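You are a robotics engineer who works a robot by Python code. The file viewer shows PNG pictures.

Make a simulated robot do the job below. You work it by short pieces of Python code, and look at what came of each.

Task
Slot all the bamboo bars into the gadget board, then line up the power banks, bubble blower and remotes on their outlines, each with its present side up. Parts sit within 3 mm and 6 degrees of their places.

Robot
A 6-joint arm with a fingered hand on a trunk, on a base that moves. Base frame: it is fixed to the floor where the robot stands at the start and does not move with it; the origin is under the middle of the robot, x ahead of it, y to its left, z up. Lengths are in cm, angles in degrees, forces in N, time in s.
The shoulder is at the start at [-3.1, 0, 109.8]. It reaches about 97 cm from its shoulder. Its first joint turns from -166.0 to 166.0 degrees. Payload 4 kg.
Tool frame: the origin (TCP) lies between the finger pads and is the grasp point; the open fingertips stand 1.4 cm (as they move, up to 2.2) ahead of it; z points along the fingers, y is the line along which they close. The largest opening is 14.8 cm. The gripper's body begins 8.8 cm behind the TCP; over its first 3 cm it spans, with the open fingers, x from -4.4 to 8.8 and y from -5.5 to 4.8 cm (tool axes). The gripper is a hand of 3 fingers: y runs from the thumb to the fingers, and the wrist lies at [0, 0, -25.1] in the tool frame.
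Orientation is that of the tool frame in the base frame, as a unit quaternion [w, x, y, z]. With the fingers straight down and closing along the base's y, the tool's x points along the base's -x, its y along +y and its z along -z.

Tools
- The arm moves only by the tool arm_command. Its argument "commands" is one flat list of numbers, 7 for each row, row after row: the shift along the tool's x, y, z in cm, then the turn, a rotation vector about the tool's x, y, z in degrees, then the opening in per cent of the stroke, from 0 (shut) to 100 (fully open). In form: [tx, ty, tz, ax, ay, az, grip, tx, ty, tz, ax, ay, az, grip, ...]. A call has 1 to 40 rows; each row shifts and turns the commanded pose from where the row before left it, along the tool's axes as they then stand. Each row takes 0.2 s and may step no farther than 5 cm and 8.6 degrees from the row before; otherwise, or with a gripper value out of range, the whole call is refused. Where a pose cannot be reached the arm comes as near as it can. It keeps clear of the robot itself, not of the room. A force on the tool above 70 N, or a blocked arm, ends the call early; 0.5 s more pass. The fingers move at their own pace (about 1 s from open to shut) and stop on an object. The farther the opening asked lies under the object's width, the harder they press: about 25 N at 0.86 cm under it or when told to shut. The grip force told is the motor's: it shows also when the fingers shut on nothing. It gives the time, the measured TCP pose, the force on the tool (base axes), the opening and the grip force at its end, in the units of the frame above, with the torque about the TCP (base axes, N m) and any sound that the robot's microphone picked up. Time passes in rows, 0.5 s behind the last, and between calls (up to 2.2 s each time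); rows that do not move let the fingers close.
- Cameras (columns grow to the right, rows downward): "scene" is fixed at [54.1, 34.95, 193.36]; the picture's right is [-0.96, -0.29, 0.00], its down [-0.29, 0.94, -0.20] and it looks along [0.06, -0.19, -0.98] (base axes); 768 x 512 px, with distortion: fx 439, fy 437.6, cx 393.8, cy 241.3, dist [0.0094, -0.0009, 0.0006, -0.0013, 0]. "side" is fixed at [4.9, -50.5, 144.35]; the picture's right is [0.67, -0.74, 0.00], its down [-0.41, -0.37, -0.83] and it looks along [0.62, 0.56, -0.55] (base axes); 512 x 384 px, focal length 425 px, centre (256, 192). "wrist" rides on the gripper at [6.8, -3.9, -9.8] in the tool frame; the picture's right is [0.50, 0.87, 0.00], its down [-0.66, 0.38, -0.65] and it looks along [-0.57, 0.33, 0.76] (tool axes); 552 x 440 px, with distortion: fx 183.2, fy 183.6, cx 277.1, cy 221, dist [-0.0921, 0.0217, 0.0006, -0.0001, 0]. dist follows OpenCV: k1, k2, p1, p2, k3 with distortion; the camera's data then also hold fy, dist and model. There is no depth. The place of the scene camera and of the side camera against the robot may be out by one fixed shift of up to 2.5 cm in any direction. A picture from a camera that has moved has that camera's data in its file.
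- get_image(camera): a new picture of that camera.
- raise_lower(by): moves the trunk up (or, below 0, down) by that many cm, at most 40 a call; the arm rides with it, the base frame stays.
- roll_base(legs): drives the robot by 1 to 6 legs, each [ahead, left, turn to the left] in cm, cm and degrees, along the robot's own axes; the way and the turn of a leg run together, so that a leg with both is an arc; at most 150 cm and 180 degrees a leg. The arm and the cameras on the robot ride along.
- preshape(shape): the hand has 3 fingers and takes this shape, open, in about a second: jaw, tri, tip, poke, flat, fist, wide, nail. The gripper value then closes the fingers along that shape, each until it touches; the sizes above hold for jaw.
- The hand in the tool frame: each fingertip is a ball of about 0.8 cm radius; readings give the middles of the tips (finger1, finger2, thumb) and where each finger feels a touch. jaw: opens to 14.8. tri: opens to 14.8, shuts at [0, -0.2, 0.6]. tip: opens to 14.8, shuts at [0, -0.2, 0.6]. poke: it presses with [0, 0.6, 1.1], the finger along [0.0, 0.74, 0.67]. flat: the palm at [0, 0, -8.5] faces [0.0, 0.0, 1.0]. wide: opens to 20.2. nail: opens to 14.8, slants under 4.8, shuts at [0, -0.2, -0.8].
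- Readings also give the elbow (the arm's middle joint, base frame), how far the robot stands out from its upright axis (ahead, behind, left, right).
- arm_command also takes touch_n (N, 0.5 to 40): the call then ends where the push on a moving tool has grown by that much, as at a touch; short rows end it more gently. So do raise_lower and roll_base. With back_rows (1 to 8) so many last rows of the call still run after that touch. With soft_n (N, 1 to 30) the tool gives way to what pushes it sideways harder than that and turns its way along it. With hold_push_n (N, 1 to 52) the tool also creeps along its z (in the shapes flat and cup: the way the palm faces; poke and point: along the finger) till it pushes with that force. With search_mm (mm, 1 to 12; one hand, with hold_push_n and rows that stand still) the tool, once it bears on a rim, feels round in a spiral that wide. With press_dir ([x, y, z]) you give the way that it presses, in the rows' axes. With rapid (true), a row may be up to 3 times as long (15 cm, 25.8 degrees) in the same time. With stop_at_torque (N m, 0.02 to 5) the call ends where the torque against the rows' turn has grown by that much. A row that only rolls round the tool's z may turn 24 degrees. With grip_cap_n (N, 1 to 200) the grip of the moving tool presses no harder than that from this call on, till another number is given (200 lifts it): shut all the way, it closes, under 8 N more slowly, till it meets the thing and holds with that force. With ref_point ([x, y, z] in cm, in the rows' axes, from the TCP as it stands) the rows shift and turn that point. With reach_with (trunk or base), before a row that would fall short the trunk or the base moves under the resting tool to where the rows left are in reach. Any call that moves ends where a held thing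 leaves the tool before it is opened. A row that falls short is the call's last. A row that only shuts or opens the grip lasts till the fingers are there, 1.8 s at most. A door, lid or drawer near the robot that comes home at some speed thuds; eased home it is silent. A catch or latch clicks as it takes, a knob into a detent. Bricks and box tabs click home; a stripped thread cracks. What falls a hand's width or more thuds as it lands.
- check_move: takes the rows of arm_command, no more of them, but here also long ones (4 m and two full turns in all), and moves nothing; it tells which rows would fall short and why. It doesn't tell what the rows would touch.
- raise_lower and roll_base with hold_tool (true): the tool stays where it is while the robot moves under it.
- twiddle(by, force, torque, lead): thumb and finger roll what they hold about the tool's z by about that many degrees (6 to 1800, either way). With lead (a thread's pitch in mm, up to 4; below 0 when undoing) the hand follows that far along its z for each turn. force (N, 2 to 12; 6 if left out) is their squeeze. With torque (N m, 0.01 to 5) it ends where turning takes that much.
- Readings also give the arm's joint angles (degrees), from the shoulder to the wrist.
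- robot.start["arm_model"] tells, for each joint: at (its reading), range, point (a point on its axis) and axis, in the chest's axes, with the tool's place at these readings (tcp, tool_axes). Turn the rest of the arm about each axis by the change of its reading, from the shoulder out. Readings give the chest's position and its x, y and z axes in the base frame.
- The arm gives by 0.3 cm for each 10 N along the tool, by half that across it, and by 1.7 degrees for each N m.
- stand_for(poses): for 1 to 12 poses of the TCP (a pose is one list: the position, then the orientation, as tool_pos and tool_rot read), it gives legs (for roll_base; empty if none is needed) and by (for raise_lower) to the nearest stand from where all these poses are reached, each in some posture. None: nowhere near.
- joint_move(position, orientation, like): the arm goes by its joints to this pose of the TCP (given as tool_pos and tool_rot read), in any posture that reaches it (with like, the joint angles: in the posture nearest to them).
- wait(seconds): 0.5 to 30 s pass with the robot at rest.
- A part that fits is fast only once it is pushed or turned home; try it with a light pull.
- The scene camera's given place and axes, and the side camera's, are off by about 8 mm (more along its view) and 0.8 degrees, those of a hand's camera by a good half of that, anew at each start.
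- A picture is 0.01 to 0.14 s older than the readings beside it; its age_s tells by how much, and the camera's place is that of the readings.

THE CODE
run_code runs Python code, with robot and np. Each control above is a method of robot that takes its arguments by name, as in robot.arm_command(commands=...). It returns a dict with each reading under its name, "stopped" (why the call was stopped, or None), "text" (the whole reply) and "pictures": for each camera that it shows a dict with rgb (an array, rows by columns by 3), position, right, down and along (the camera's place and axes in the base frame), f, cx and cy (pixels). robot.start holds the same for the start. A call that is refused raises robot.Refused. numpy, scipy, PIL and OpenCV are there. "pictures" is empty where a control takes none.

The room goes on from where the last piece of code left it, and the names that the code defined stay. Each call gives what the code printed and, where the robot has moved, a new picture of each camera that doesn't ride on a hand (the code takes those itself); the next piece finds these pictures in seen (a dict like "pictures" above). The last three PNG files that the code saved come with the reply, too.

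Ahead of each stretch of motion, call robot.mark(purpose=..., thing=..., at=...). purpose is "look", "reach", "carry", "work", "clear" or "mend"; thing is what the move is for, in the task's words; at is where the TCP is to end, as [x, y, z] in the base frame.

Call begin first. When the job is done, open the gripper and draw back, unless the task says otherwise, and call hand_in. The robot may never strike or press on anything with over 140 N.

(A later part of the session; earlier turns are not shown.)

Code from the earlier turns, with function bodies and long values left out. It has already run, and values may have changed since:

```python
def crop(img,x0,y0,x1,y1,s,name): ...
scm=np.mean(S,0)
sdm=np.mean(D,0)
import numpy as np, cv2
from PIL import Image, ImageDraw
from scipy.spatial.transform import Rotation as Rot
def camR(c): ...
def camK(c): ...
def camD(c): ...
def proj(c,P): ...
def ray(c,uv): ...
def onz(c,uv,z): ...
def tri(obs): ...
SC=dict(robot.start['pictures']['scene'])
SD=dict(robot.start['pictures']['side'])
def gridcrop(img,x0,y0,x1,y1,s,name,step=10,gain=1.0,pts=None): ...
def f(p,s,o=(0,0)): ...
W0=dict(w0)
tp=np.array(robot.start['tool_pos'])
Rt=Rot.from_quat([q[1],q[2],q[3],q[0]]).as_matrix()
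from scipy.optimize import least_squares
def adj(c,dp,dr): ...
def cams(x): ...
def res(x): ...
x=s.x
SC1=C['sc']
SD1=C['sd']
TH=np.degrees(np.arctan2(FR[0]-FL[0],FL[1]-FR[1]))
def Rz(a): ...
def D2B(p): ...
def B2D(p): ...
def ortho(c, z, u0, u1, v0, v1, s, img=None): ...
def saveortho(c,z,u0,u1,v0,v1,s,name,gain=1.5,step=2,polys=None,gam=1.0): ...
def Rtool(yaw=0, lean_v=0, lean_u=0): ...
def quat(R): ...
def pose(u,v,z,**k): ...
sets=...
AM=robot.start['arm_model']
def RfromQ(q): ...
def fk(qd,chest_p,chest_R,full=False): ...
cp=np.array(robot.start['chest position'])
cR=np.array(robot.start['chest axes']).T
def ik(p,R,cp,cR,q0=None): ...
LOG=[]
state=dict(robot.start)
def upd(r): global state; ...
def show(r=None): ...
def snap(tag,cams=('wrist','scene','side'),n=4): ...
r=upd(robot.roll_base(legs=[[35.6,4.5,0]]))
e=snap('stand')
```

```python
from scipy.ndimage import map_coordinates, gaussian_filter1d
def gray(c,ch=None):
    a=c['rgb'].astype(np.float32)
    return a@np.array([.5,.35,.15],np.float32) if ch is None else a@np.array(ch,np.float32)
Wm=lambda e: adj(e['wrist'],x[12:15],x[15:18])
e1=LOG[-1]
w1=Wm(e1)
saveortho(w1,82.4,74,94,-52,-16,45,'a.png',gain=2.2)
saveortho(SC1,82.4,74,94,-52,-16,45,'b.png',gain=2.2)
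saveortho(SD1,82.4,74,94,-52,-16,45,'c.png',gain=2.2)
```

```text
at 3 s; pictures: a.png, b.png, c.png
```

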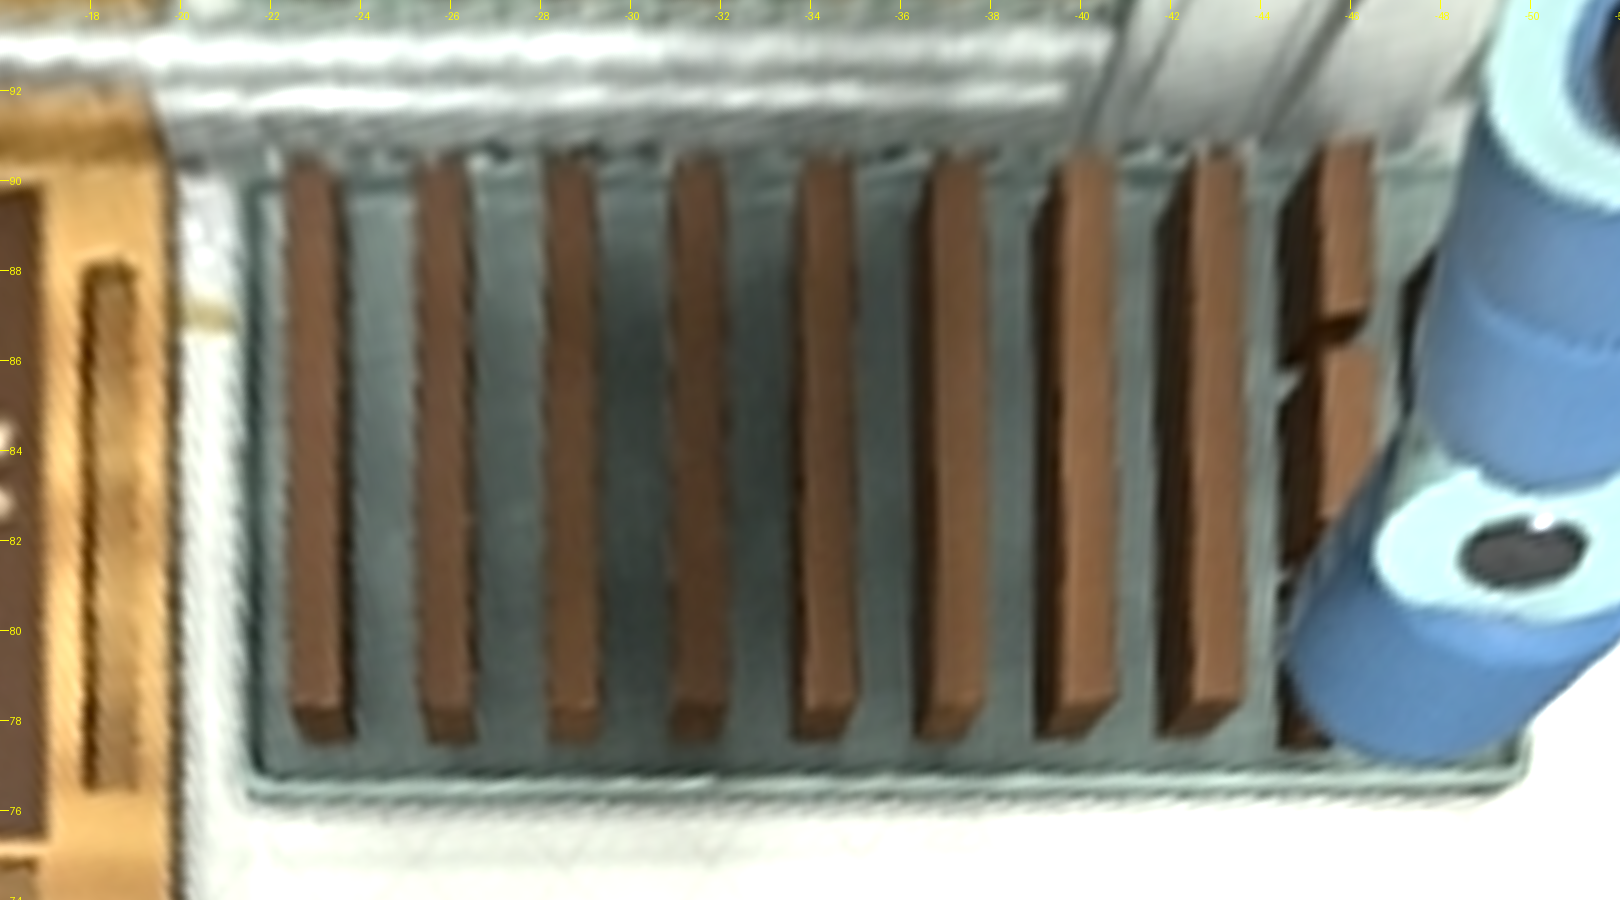

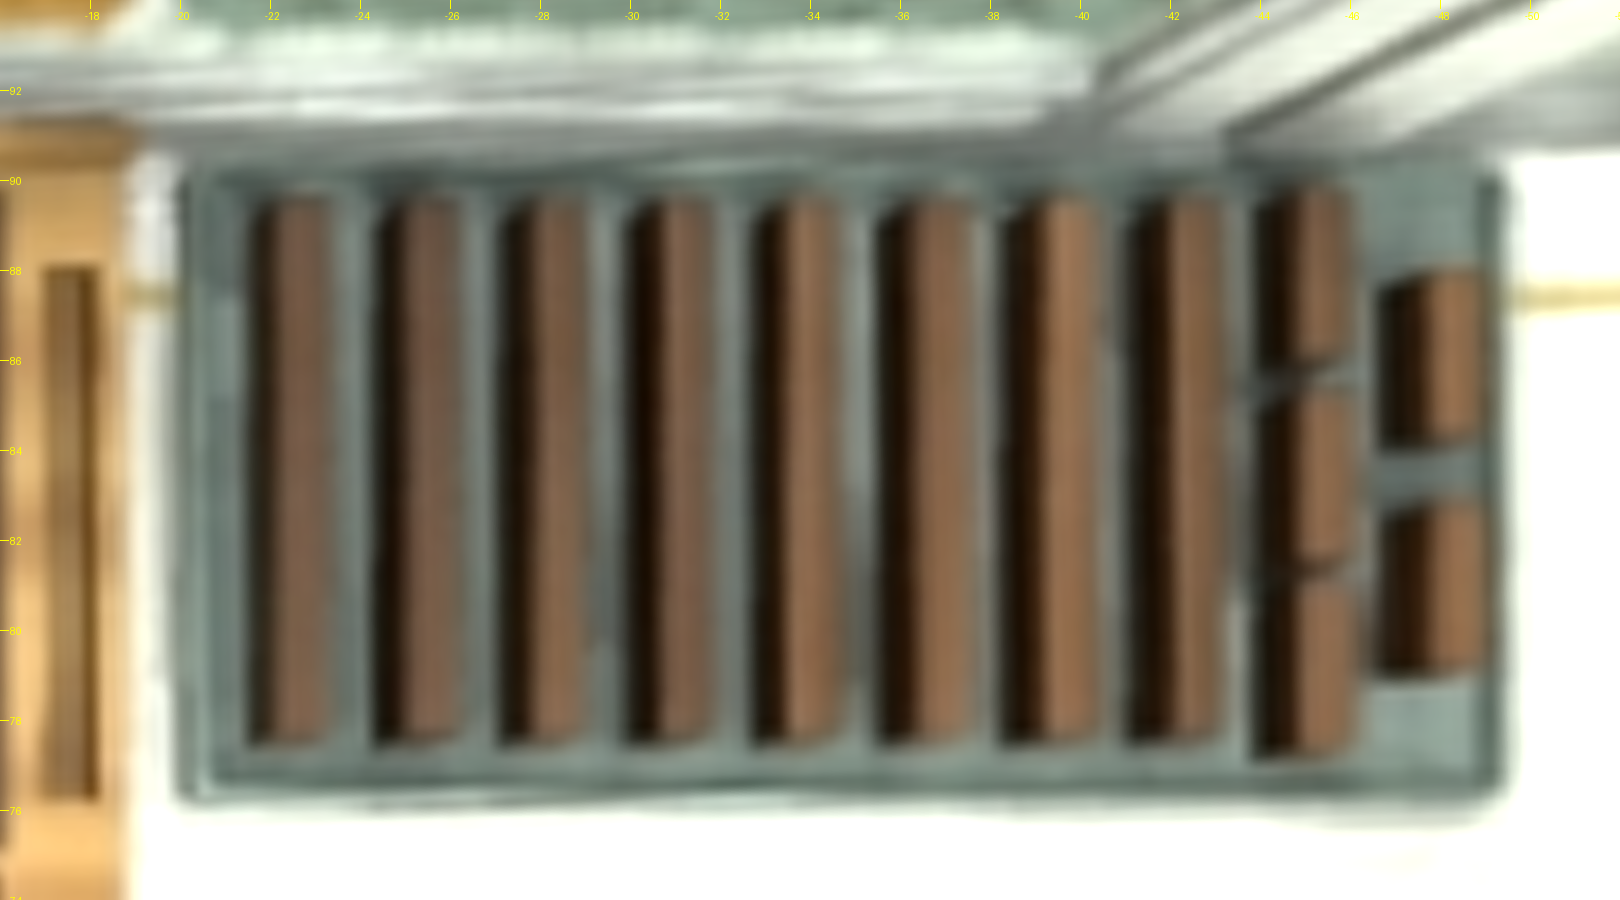

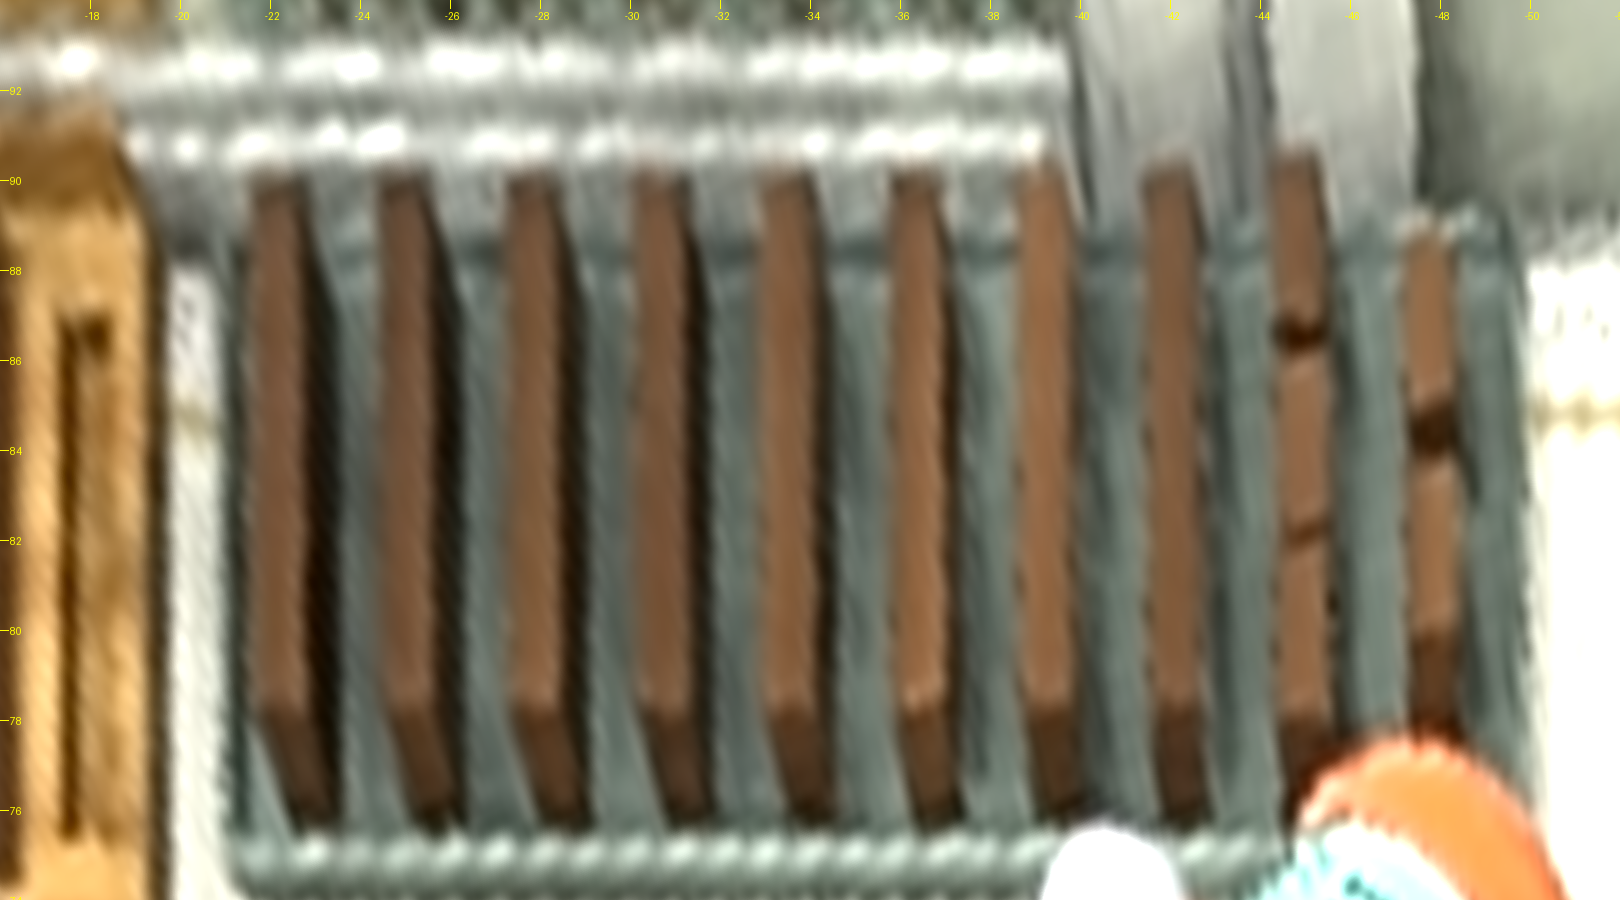

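```python
from scipy.spatial.transform import Slerp
CMD={'p':np.array([76.42,-5.15,104.8]),'R':Rz(0.6)@np.diag([-1.,1,-1]),'g':100.}
def rows_from(poses,grips):
    p,R=CMD['p'].copy(),CMD['R'].copy();out=[]
    for (p2,R2),g in zip(poses,grips):
        out+=list(R.T@(p2-p))+list(np.degrees(Rot.from_matrix(R.T@R2).as_rotvec()))+[g];p,R=p2,R2
    return [float(a) for a in out]
def plan(wps,vmax=4.2,rmax=7.5,blend=3.0,rot_span=(0,1),nmin=1):
    # wps: list of (p_base,R); polyline with rounded corners, eased in time; turn spread over rot_span of the way
    P=[CMD['p']]+[np.asarray(w[0],float) for w in wps]
    Rs=[CMD['R']]+[w[1] for w in wps]
    seg=[max(np.linalg.norm(P[i+1]-P[i]),np.degrees(Rot.from_matrix(Rs[i].T@Rs[i+1]).magnitude())*vmax/rmax,1e-4) for i in range(len(P)-1)]
    S=np.r_[0,np.cumsum(seg)];L=S[-1]
    sl=Slerp(S,Rot.from_matrix(np.array(Rs)));P=np.array(P)
    def pos(s):
        lin=lambda t:np.array([np.interp(t,S,P[:,k]) for k in range(3)])
        for i in range(1,len(S)-1):
            b=min(blend,seg[i-1]/2,seg[i]/2)
            if abs(s-S[i])<b:
                t=(s-S[i]+b)/(2*b);return (1-t)**2*lin(S[i]-b)+2*t*(1-t)*P[i]+t*t*lin(S[i]+b)
        return lin(s)
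    n=nmin
    while True:
        k=np.arange(n);w=np.minimum(np.minimum((k+1)/2.5,(n-k)/3.0),1.0)
        if L*w.max()/w.sum()<=vmax: break
        n+=1
    ss=np.minimum(np.cumsum(w)/w.sum()*L,L)
    return [(pos(s),sl(s).as_matrix()) for s in ss]
def run(poses,grips=None,**kw):
    if grips is None: grips=CMD['g']
    if np.isscalar(grips): grips=[grips]*len(poses)
    r=upd(robot.arm_command(commands=rows_from(poses,grips),**kw))
    CMD['p'],CMD['R'],CMD['g']=poses[-1][0].copy(),poses[-1][1].copy(),grips[-1]
    if r['stopped']:
        print('STOPPED:',r['stopped']);CMD['p']=np.array(r['tool_pos']);CMD['R']=RfromQ(r['tool_rot'])
    return r
def chk(poses):
    return robot.check_move(commands=rows_from(poses,[CMD['g']]*len(poses)))['text'].split('\n')[0]
def wp(u,v,z,**k): return (D2B([u,v,z]),Rtool(**k))
def fkpos(st):
    return fk(st['joint angles'],np.array(st['chest position']),np.array(st['chest axes']).T)
def snap2(tag,**k):
    e=snap(tag,**k);e['cmd']={'p':CMD['p'].copy(),'R':CMD['R'].copy()}
    c=e.get('wrist')
    if c is not None:
        pc=np.array(c['position'])-CMD['R']@np.array([6.8,-3.9,-9.8])
        print(tag,'cmd',np.round(B2D(CMD['p']),2),'read',np.round(B2D(state['tool_pos']),2),'viacam',np.round(B2D(pc),2),'fk',np.round(B2D(fkpos(state)[0]),2),'drot',np.round(np.degrees(Rot.from_matrix(RfromQ(state['tool_rot'])@CMD['R'].T).as_rotvec()),2))
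    return e
def savew(e,name,gain=1.5,box=None,s=3,cam='wrist',pts=None):
    h,w=e[cam]['rgb'].shape[:2];box=box or (0,0,w,h)
    gridcrop(e[cam]['rgb'],*box,s,name,gain=gain,step=20,pts=pts)
ps=plan([wp(83.3,-22.3,88.5)]);print(len(ps),chk(ps))
robot.mark(purpose='reach',thing='bamboo bar',at=list(map(float,D2B([83.3,-22.3,83.2]))))
r=run(ps,17);print(r['text'])
e2=snap2('hover1')
savew(e2,'a.png',1.8)
savew(e2,'b.png',1.8,(250,40,400,220),7,'side')
```

```text
7 every row is in reach
time_s: 4.4
tool_pos: [86.21, 2.67, 88.43]
tool_rot: [0.0, -0.145, 0.989, 0.0]
contact_force: [0.1, 0.0, -0.3]
moment: [-0.03, -0.02, 0.01]
finger_gap: 4.65
finger_force: 0.1
shape: jaw
fingertips: [[2.29, 1.34, 0.63], [-2.3, 1.27, 0.63], [-0.03, -3.62, 0.64]]
joint angles: [2.6, 33.3, 0.0, 92.2, 0.7, 45.7, -109.1]
elbow: [58.92, 3.75, 135.15]
joints allow a turn about the tool's z of: [280.0, -60.0]
trunk travel left (down, up): [-25.0, 6.7]
robot x, y, heading: [34.01, 4.34, 0.6]
stands out: [57.5, 29.3, 34.5, 26.0]
chest position: [27.91, 4.59, 110.24]
chest axes: [[0.988, 0.0091, -0.1541], [-0.0092, 1.0, 0.0], [0.1541, 0.0014, 0.9881]]
hover1 cmd [ 83.3 -22.3  88.5] read [ 83.32 -22.29  88.43] viacam [ 83.19 -22.3   88.6 ] fk [ 83.26 -22.22  88.46] drot [ 0.    0.   -0.07]
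at 5 s; pictures: scene, side, a.png, b.png
```

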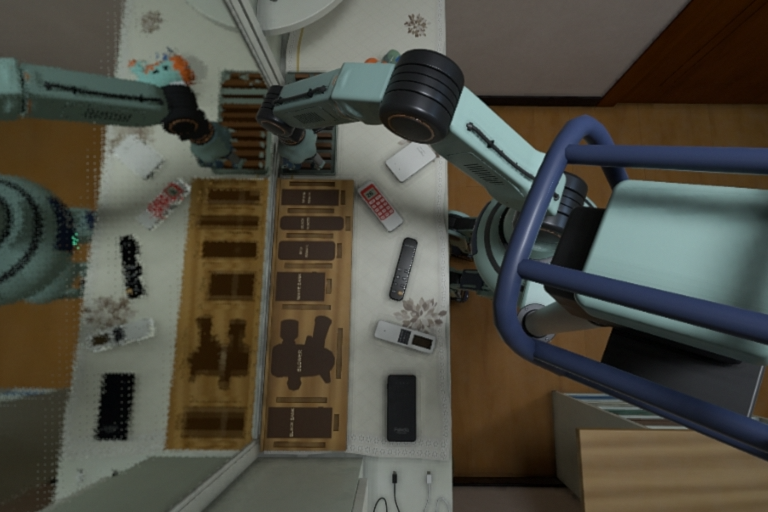

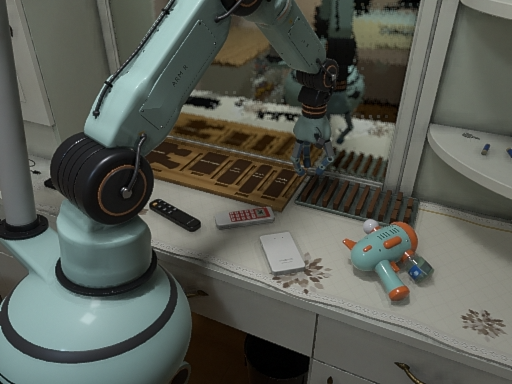

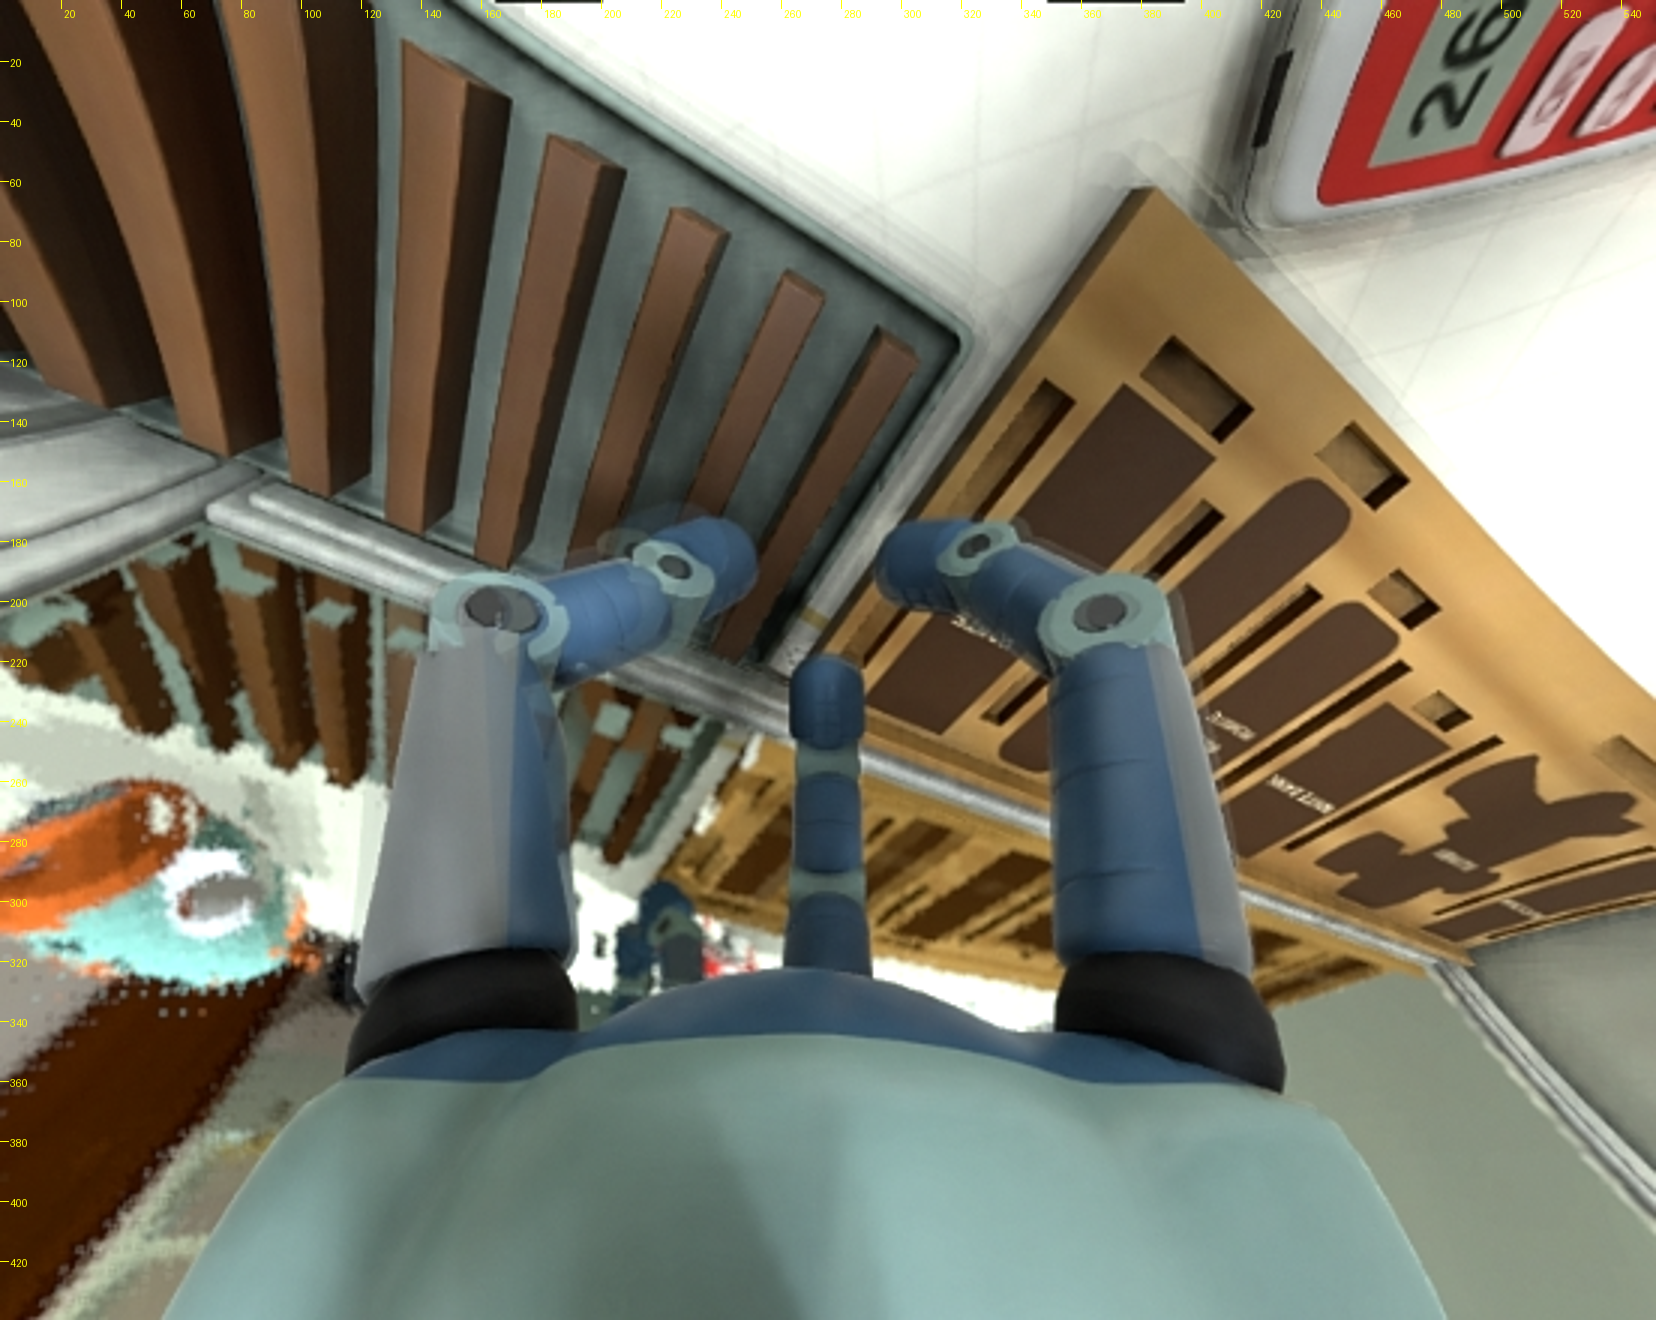

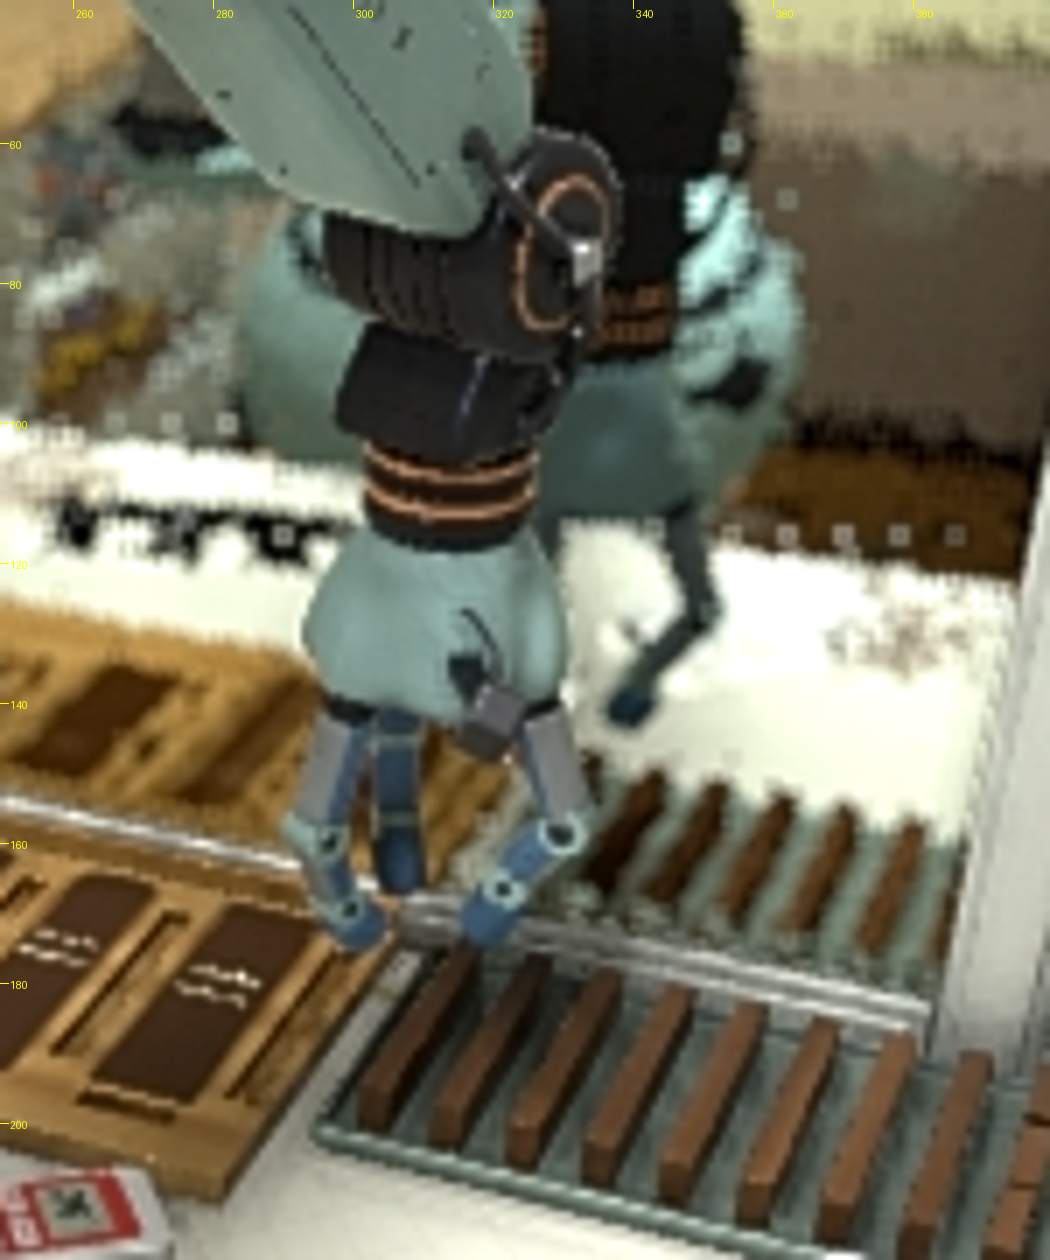

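```python
r=upd(robot.wait(seconds=0.5));show()
LOG.pop();e2=snap2('hover1')
# model (dresser axes)
M={'zb':81.25,'zt':82.8,'bw':1.12,'bh':2.2,'bL':11.9,'bS':3.7,'sw':1.3,'sL':12.1,'sS':3.9,'su':82.45,'oback':90.2,'bfront':71.5,'bright':-19.2,'bleft':47.5}
for k,v in enumerate([46.25,36.2,14.15,3.7,-4.05,-10.65,-17.95]): M['sv%d'%k]=v
for k,(u,v) in enumerate([(73.85,25.25),(74.1,41.25),(77.0,8.9),(74.7,-0.25),(72.7,-7.4),(74.2,-14.35)]): M['fu%d'%k]=u;M['fv%d'%k]=v
for k,(u,a,b) in enumerate([(75.15,44.75,37.9),(78.1,12.65,5.4),(75.8,2.25,-2.6),(73.8,-5.55,-9.2),(75.3,-12.1,-16.45)]): M['ou%d'%k]=u;M['ol%d'%k]=a;M['or%d'%k]=b
M['bv']=-22.7;M['bp']=2.8;M['bu']=83.9
def segs_board(M):
    # (name, A, B, outward dir, polarity outside-minus-inside)
    S=[];z=M['zb']
    def rect(n,u0,u1,v0,v1,z,m=0.25,mr=None):
        mr=m if mr is None else mr
        S.append((n+'L',[u0+mr,v1,z],[u1-mr,v1,z],[0,1,0]));S.append((n+'R',[u0+mr,v0,z],[u1-mr,v0,z],[0,-1,0]))
        S.append((n+'F',[u0,v0+mr,z],[u0,v1-mr,z],[-1,0,0]));S.append((n+'B',[u1,v0+mr,z],[u1,v1-mr,z],[1,0,0]))
    for k in range(5): rect('o%d'%k,M['ou%d'%k],M['oback'],M['or%d'%k],M['ol%d'%k],z,0.3,1.3 if k in (2,3) else 0.3)
    for k in range(7): rect('s%d'%k,M['su']-M['sL']/2,M['su']+M['sL']/2,M['sv%d'%k]-M['sw']/2,M['sv%d'%k]+M['sw']/2,z)
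    for k in range(6):
        L=M['sL'] if k==0 else M['sS']
        rect('f%d'%k,M['fu%d'%k]-M['sw']/2,M['fu%d'%k]+M['sw']/2,M['fv%d'%k]-L/2,M['fv%d'%k]+L/2,z)
    return S
def box_edges(c,h,R=np.eye(3)):
    import itertools
    V=np.array(list(itertools.product([-1,1],repeat=3)))*h
    E=[(i,j) for i in range(8) for j in range(i+1,8) if np.sum(V[i]!=V[j])==1]
    V=V@R.T+c
    return [(V[i],V[j]) for i,j in E]
def overlay(c,lines,name,box=None,s=3,gain=1.6,col=(255,0,0),frame=D2B):
    h,w=c['rgb'].shape[:2];x0,y0,x1,y1=box or (0,0,w,h)
    im=Image.fromarray(np.clip(c['rgb'][y0:y1,x0:x1]*gain,0,255).astype(np.uint8)).resize(((x1-x0)*s,(y1-y0)*s),Image.BICUBIC);d=ImageDraw.Draw(im)
    for a,b in lines:
        P=frame(np.linspace(a,b,12));Q=(P-c['position'])@camR(c).T
        ok=(Q[:,2]>1)&(np.hypot(Q[:,0],Q[:,1])<2.4*Q[:,2])
        if ok.sum()<2: continue
        q=(proj(c,P[ok])-[x0,y0]+.5)*s-.5;d.line([tuple(t) for t in q],fill=col)
    if name: im.save(name)
    return im
def barlines(M):
    L=[]
    for k in range(8): L+=box_edges(np.array([M['bu'],M['bv']-k*M['bp'],M['zt']-M['bh']/2]),np.array([M['bL'],M['bw'],M['bh']])/2)
    return L
overlay(Wm(e2),[(s[1],s[2]) for s in segs_board(M)]+barlines(M),'a.png')
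overlay(Wm(e1),[(s[1],s[2]) for s in segs_board(M)]+barlines(M),'b.png',(130,110,552,280),4)
```

```text
t 5.2 stop None | D [ 83.31 -22.3   88.45] F [-0.2 -0.1  0. ] M [-0.03, -0.01, 0.01] gap 2.3 ff 0.1
   tips [[1.01, 0.63, 0.25], [-0.96, 0.6, 0.31], [0.01, -1.62, 0.42]] q [2.6, 33.2, 0.0, 92.3, 0.7, 45.6, -109.1]
hover1 cmd [ 83.3 -22.3  88.5] read [ 83.31 -22.3   88.45] viacam [ 83.18 -22.31  88.61] fk [ 83.26 -22.22  88.51] drot [ 0.13 -0.1  -0.2 ]
at 5 s; pictures: scene, side, a.png, b.png
```

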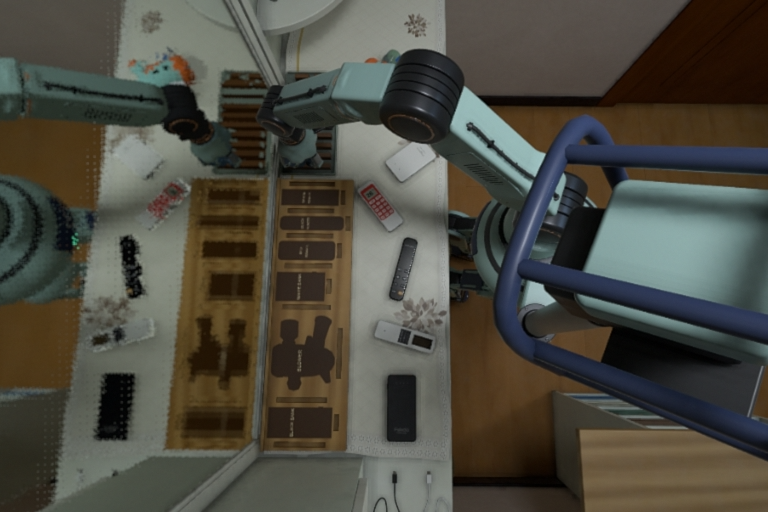

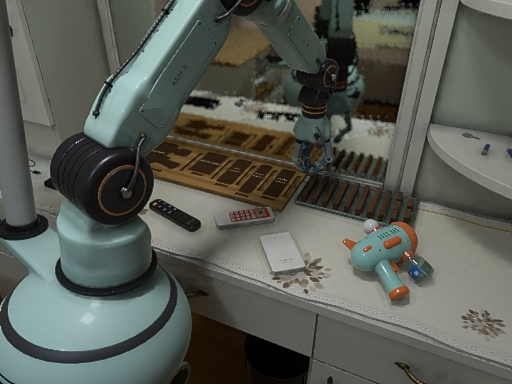

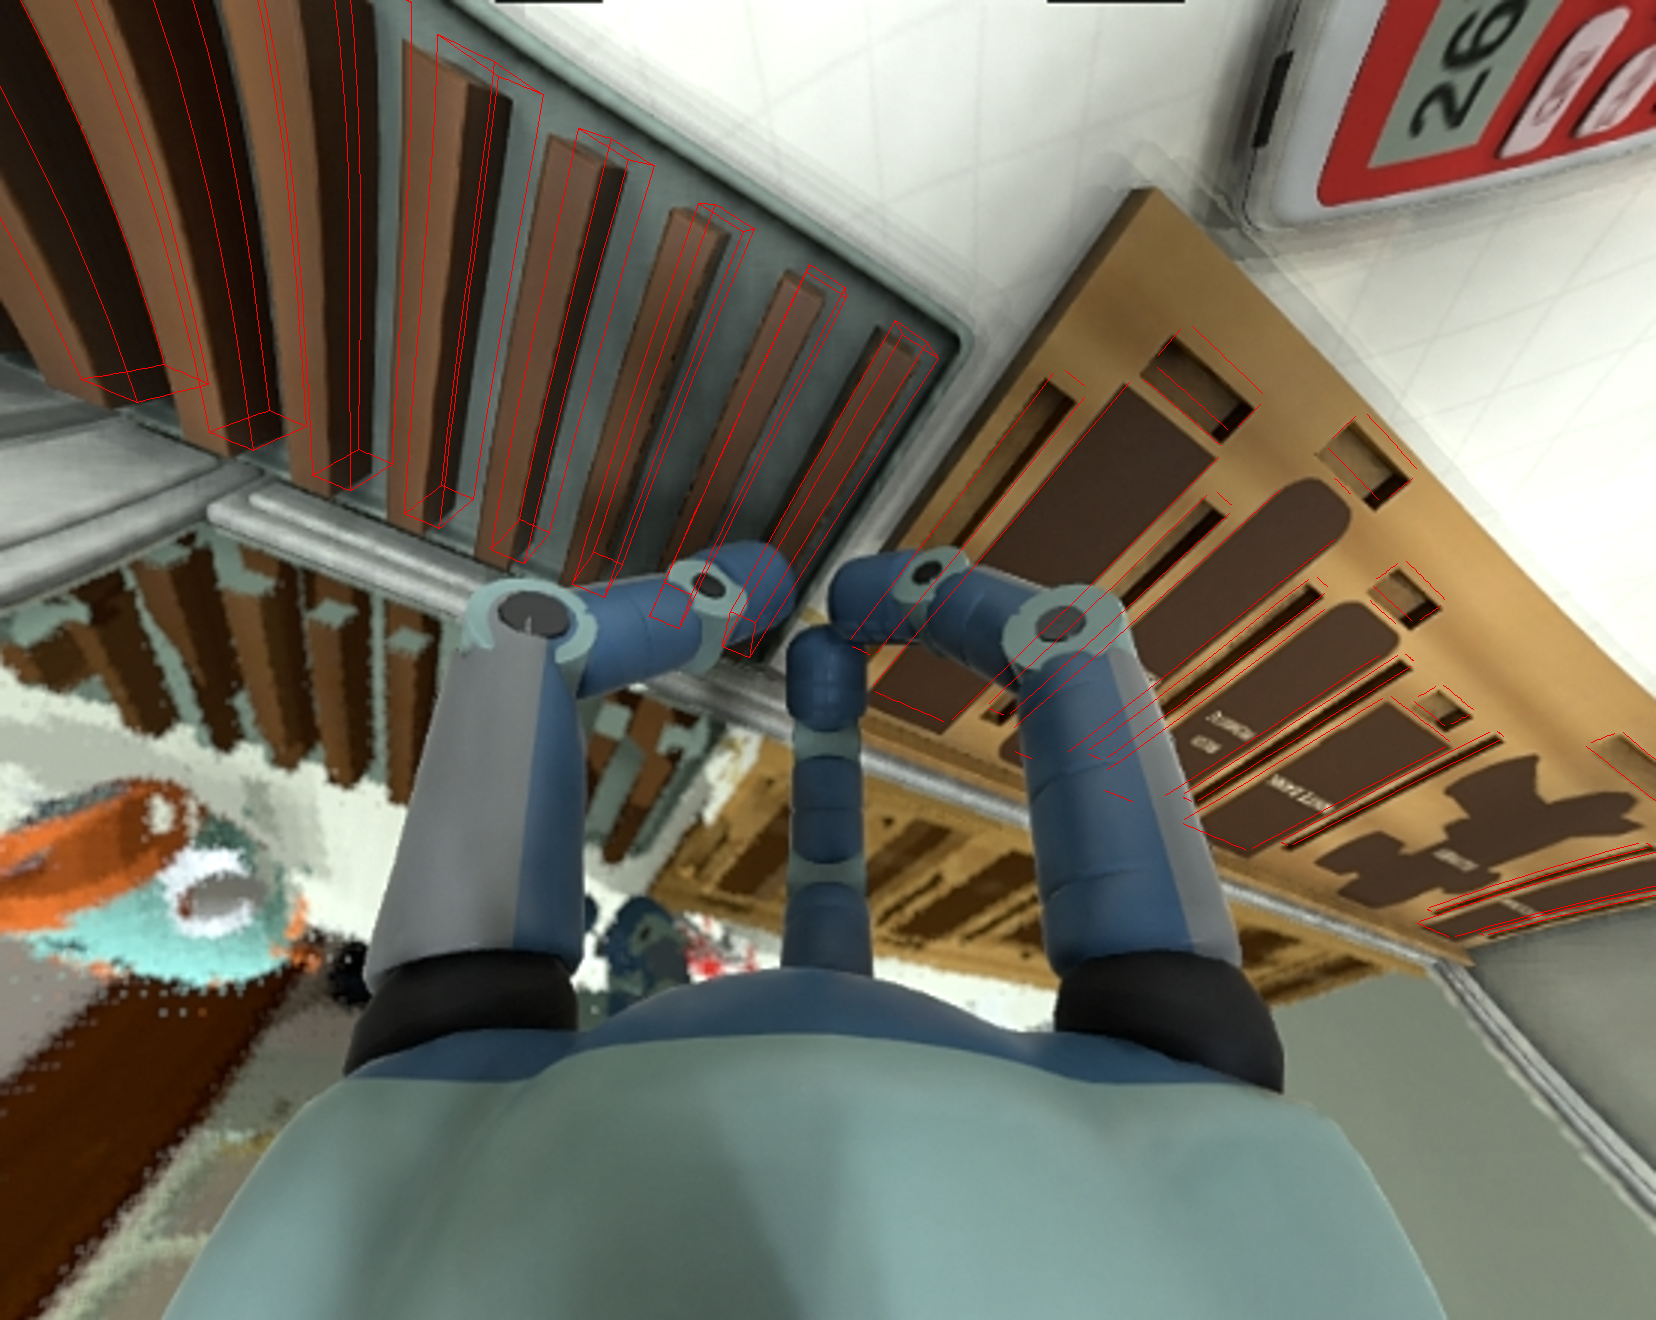

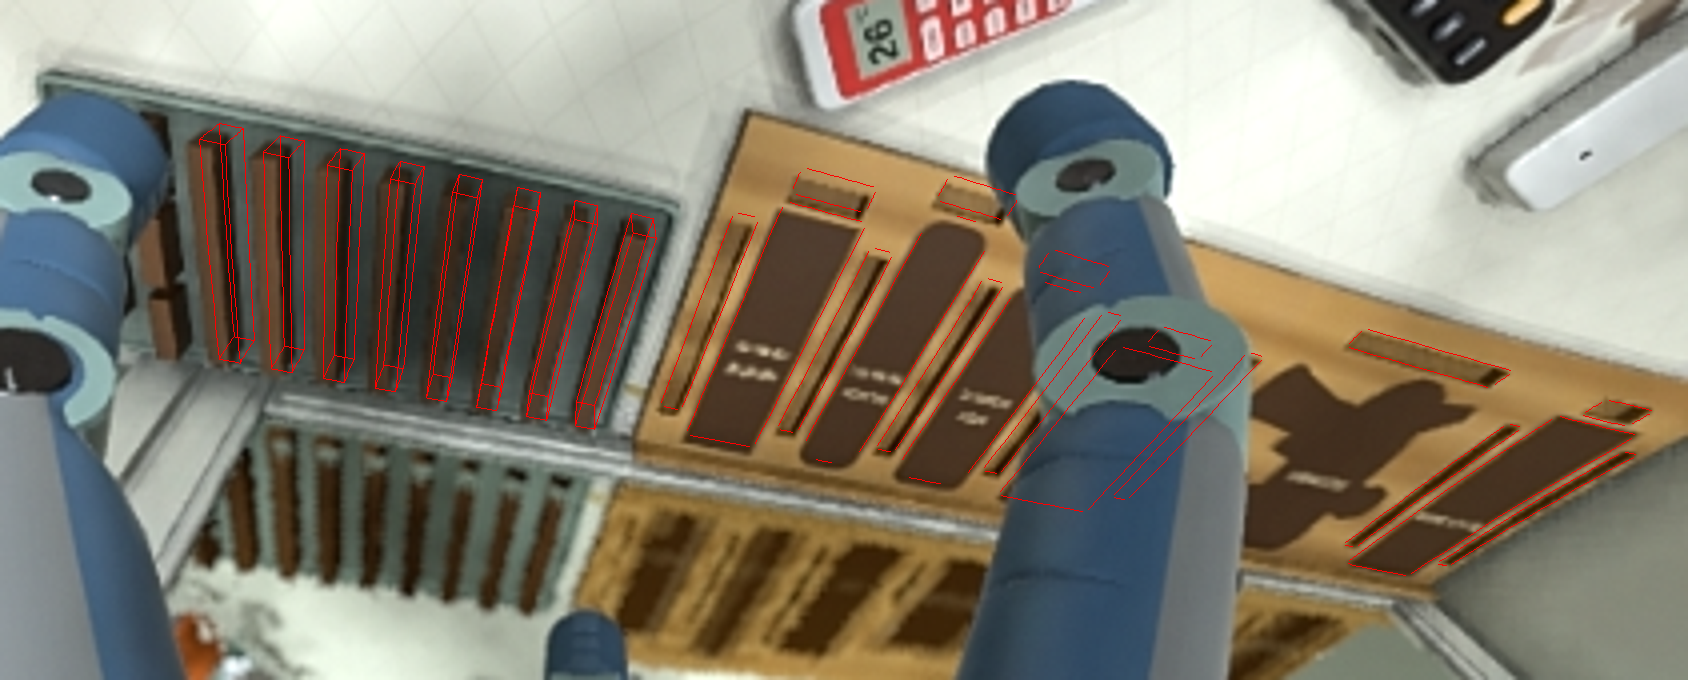

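```python
r=upd(robot.wait(seconds=0.5));show()
e3=snap2('hover1b',n=2)
print(np.abs(e3['wrist']['rgb']-e2['wrist']['rgb']).mean())
tipsB=CMD['p']+np.array(state['fingertips'])@CMD['R'].T
savew(e3,'a.png',2.0,(140,150,400,300),6,pts=proj(Wm(e3),tipsB))
savew(e3,'b.png',2.0,(280,110,350,200),12,'side',pts=proj(SD1,tipsB))
savew(e3,'c.png',2.0,(250,100,350,190),10,'scene',pts=proj(SC1,tipsB))
```

```text
t 5.8 stop None | D [ 83.31 -22.3   88.44] F [-0.6  0.2  0.1] M [0.02, 0.0, 0.0] gap 2.44 ff 0.1
   tips [[1.71, 1.02, 0.6], [-1.76, 1.02, 0.61], [0.01, -1.97, 0.56]] q [2.6, 33.2, 0.0, 92.3, 0.7, 45.6, -109.1]
hover1b cmd [ 83.3 -22.3  88.5] read [ 83.31 -22.3   88.44] viacam [ 83.18 -22.31  88.61] fk [ 83.26 -22.22  88.51] drot [ 0.13 -0.1  -0.2 ]
5.475741
at 6 s; pictures: scene, side, a.png, b.png, c.png
```

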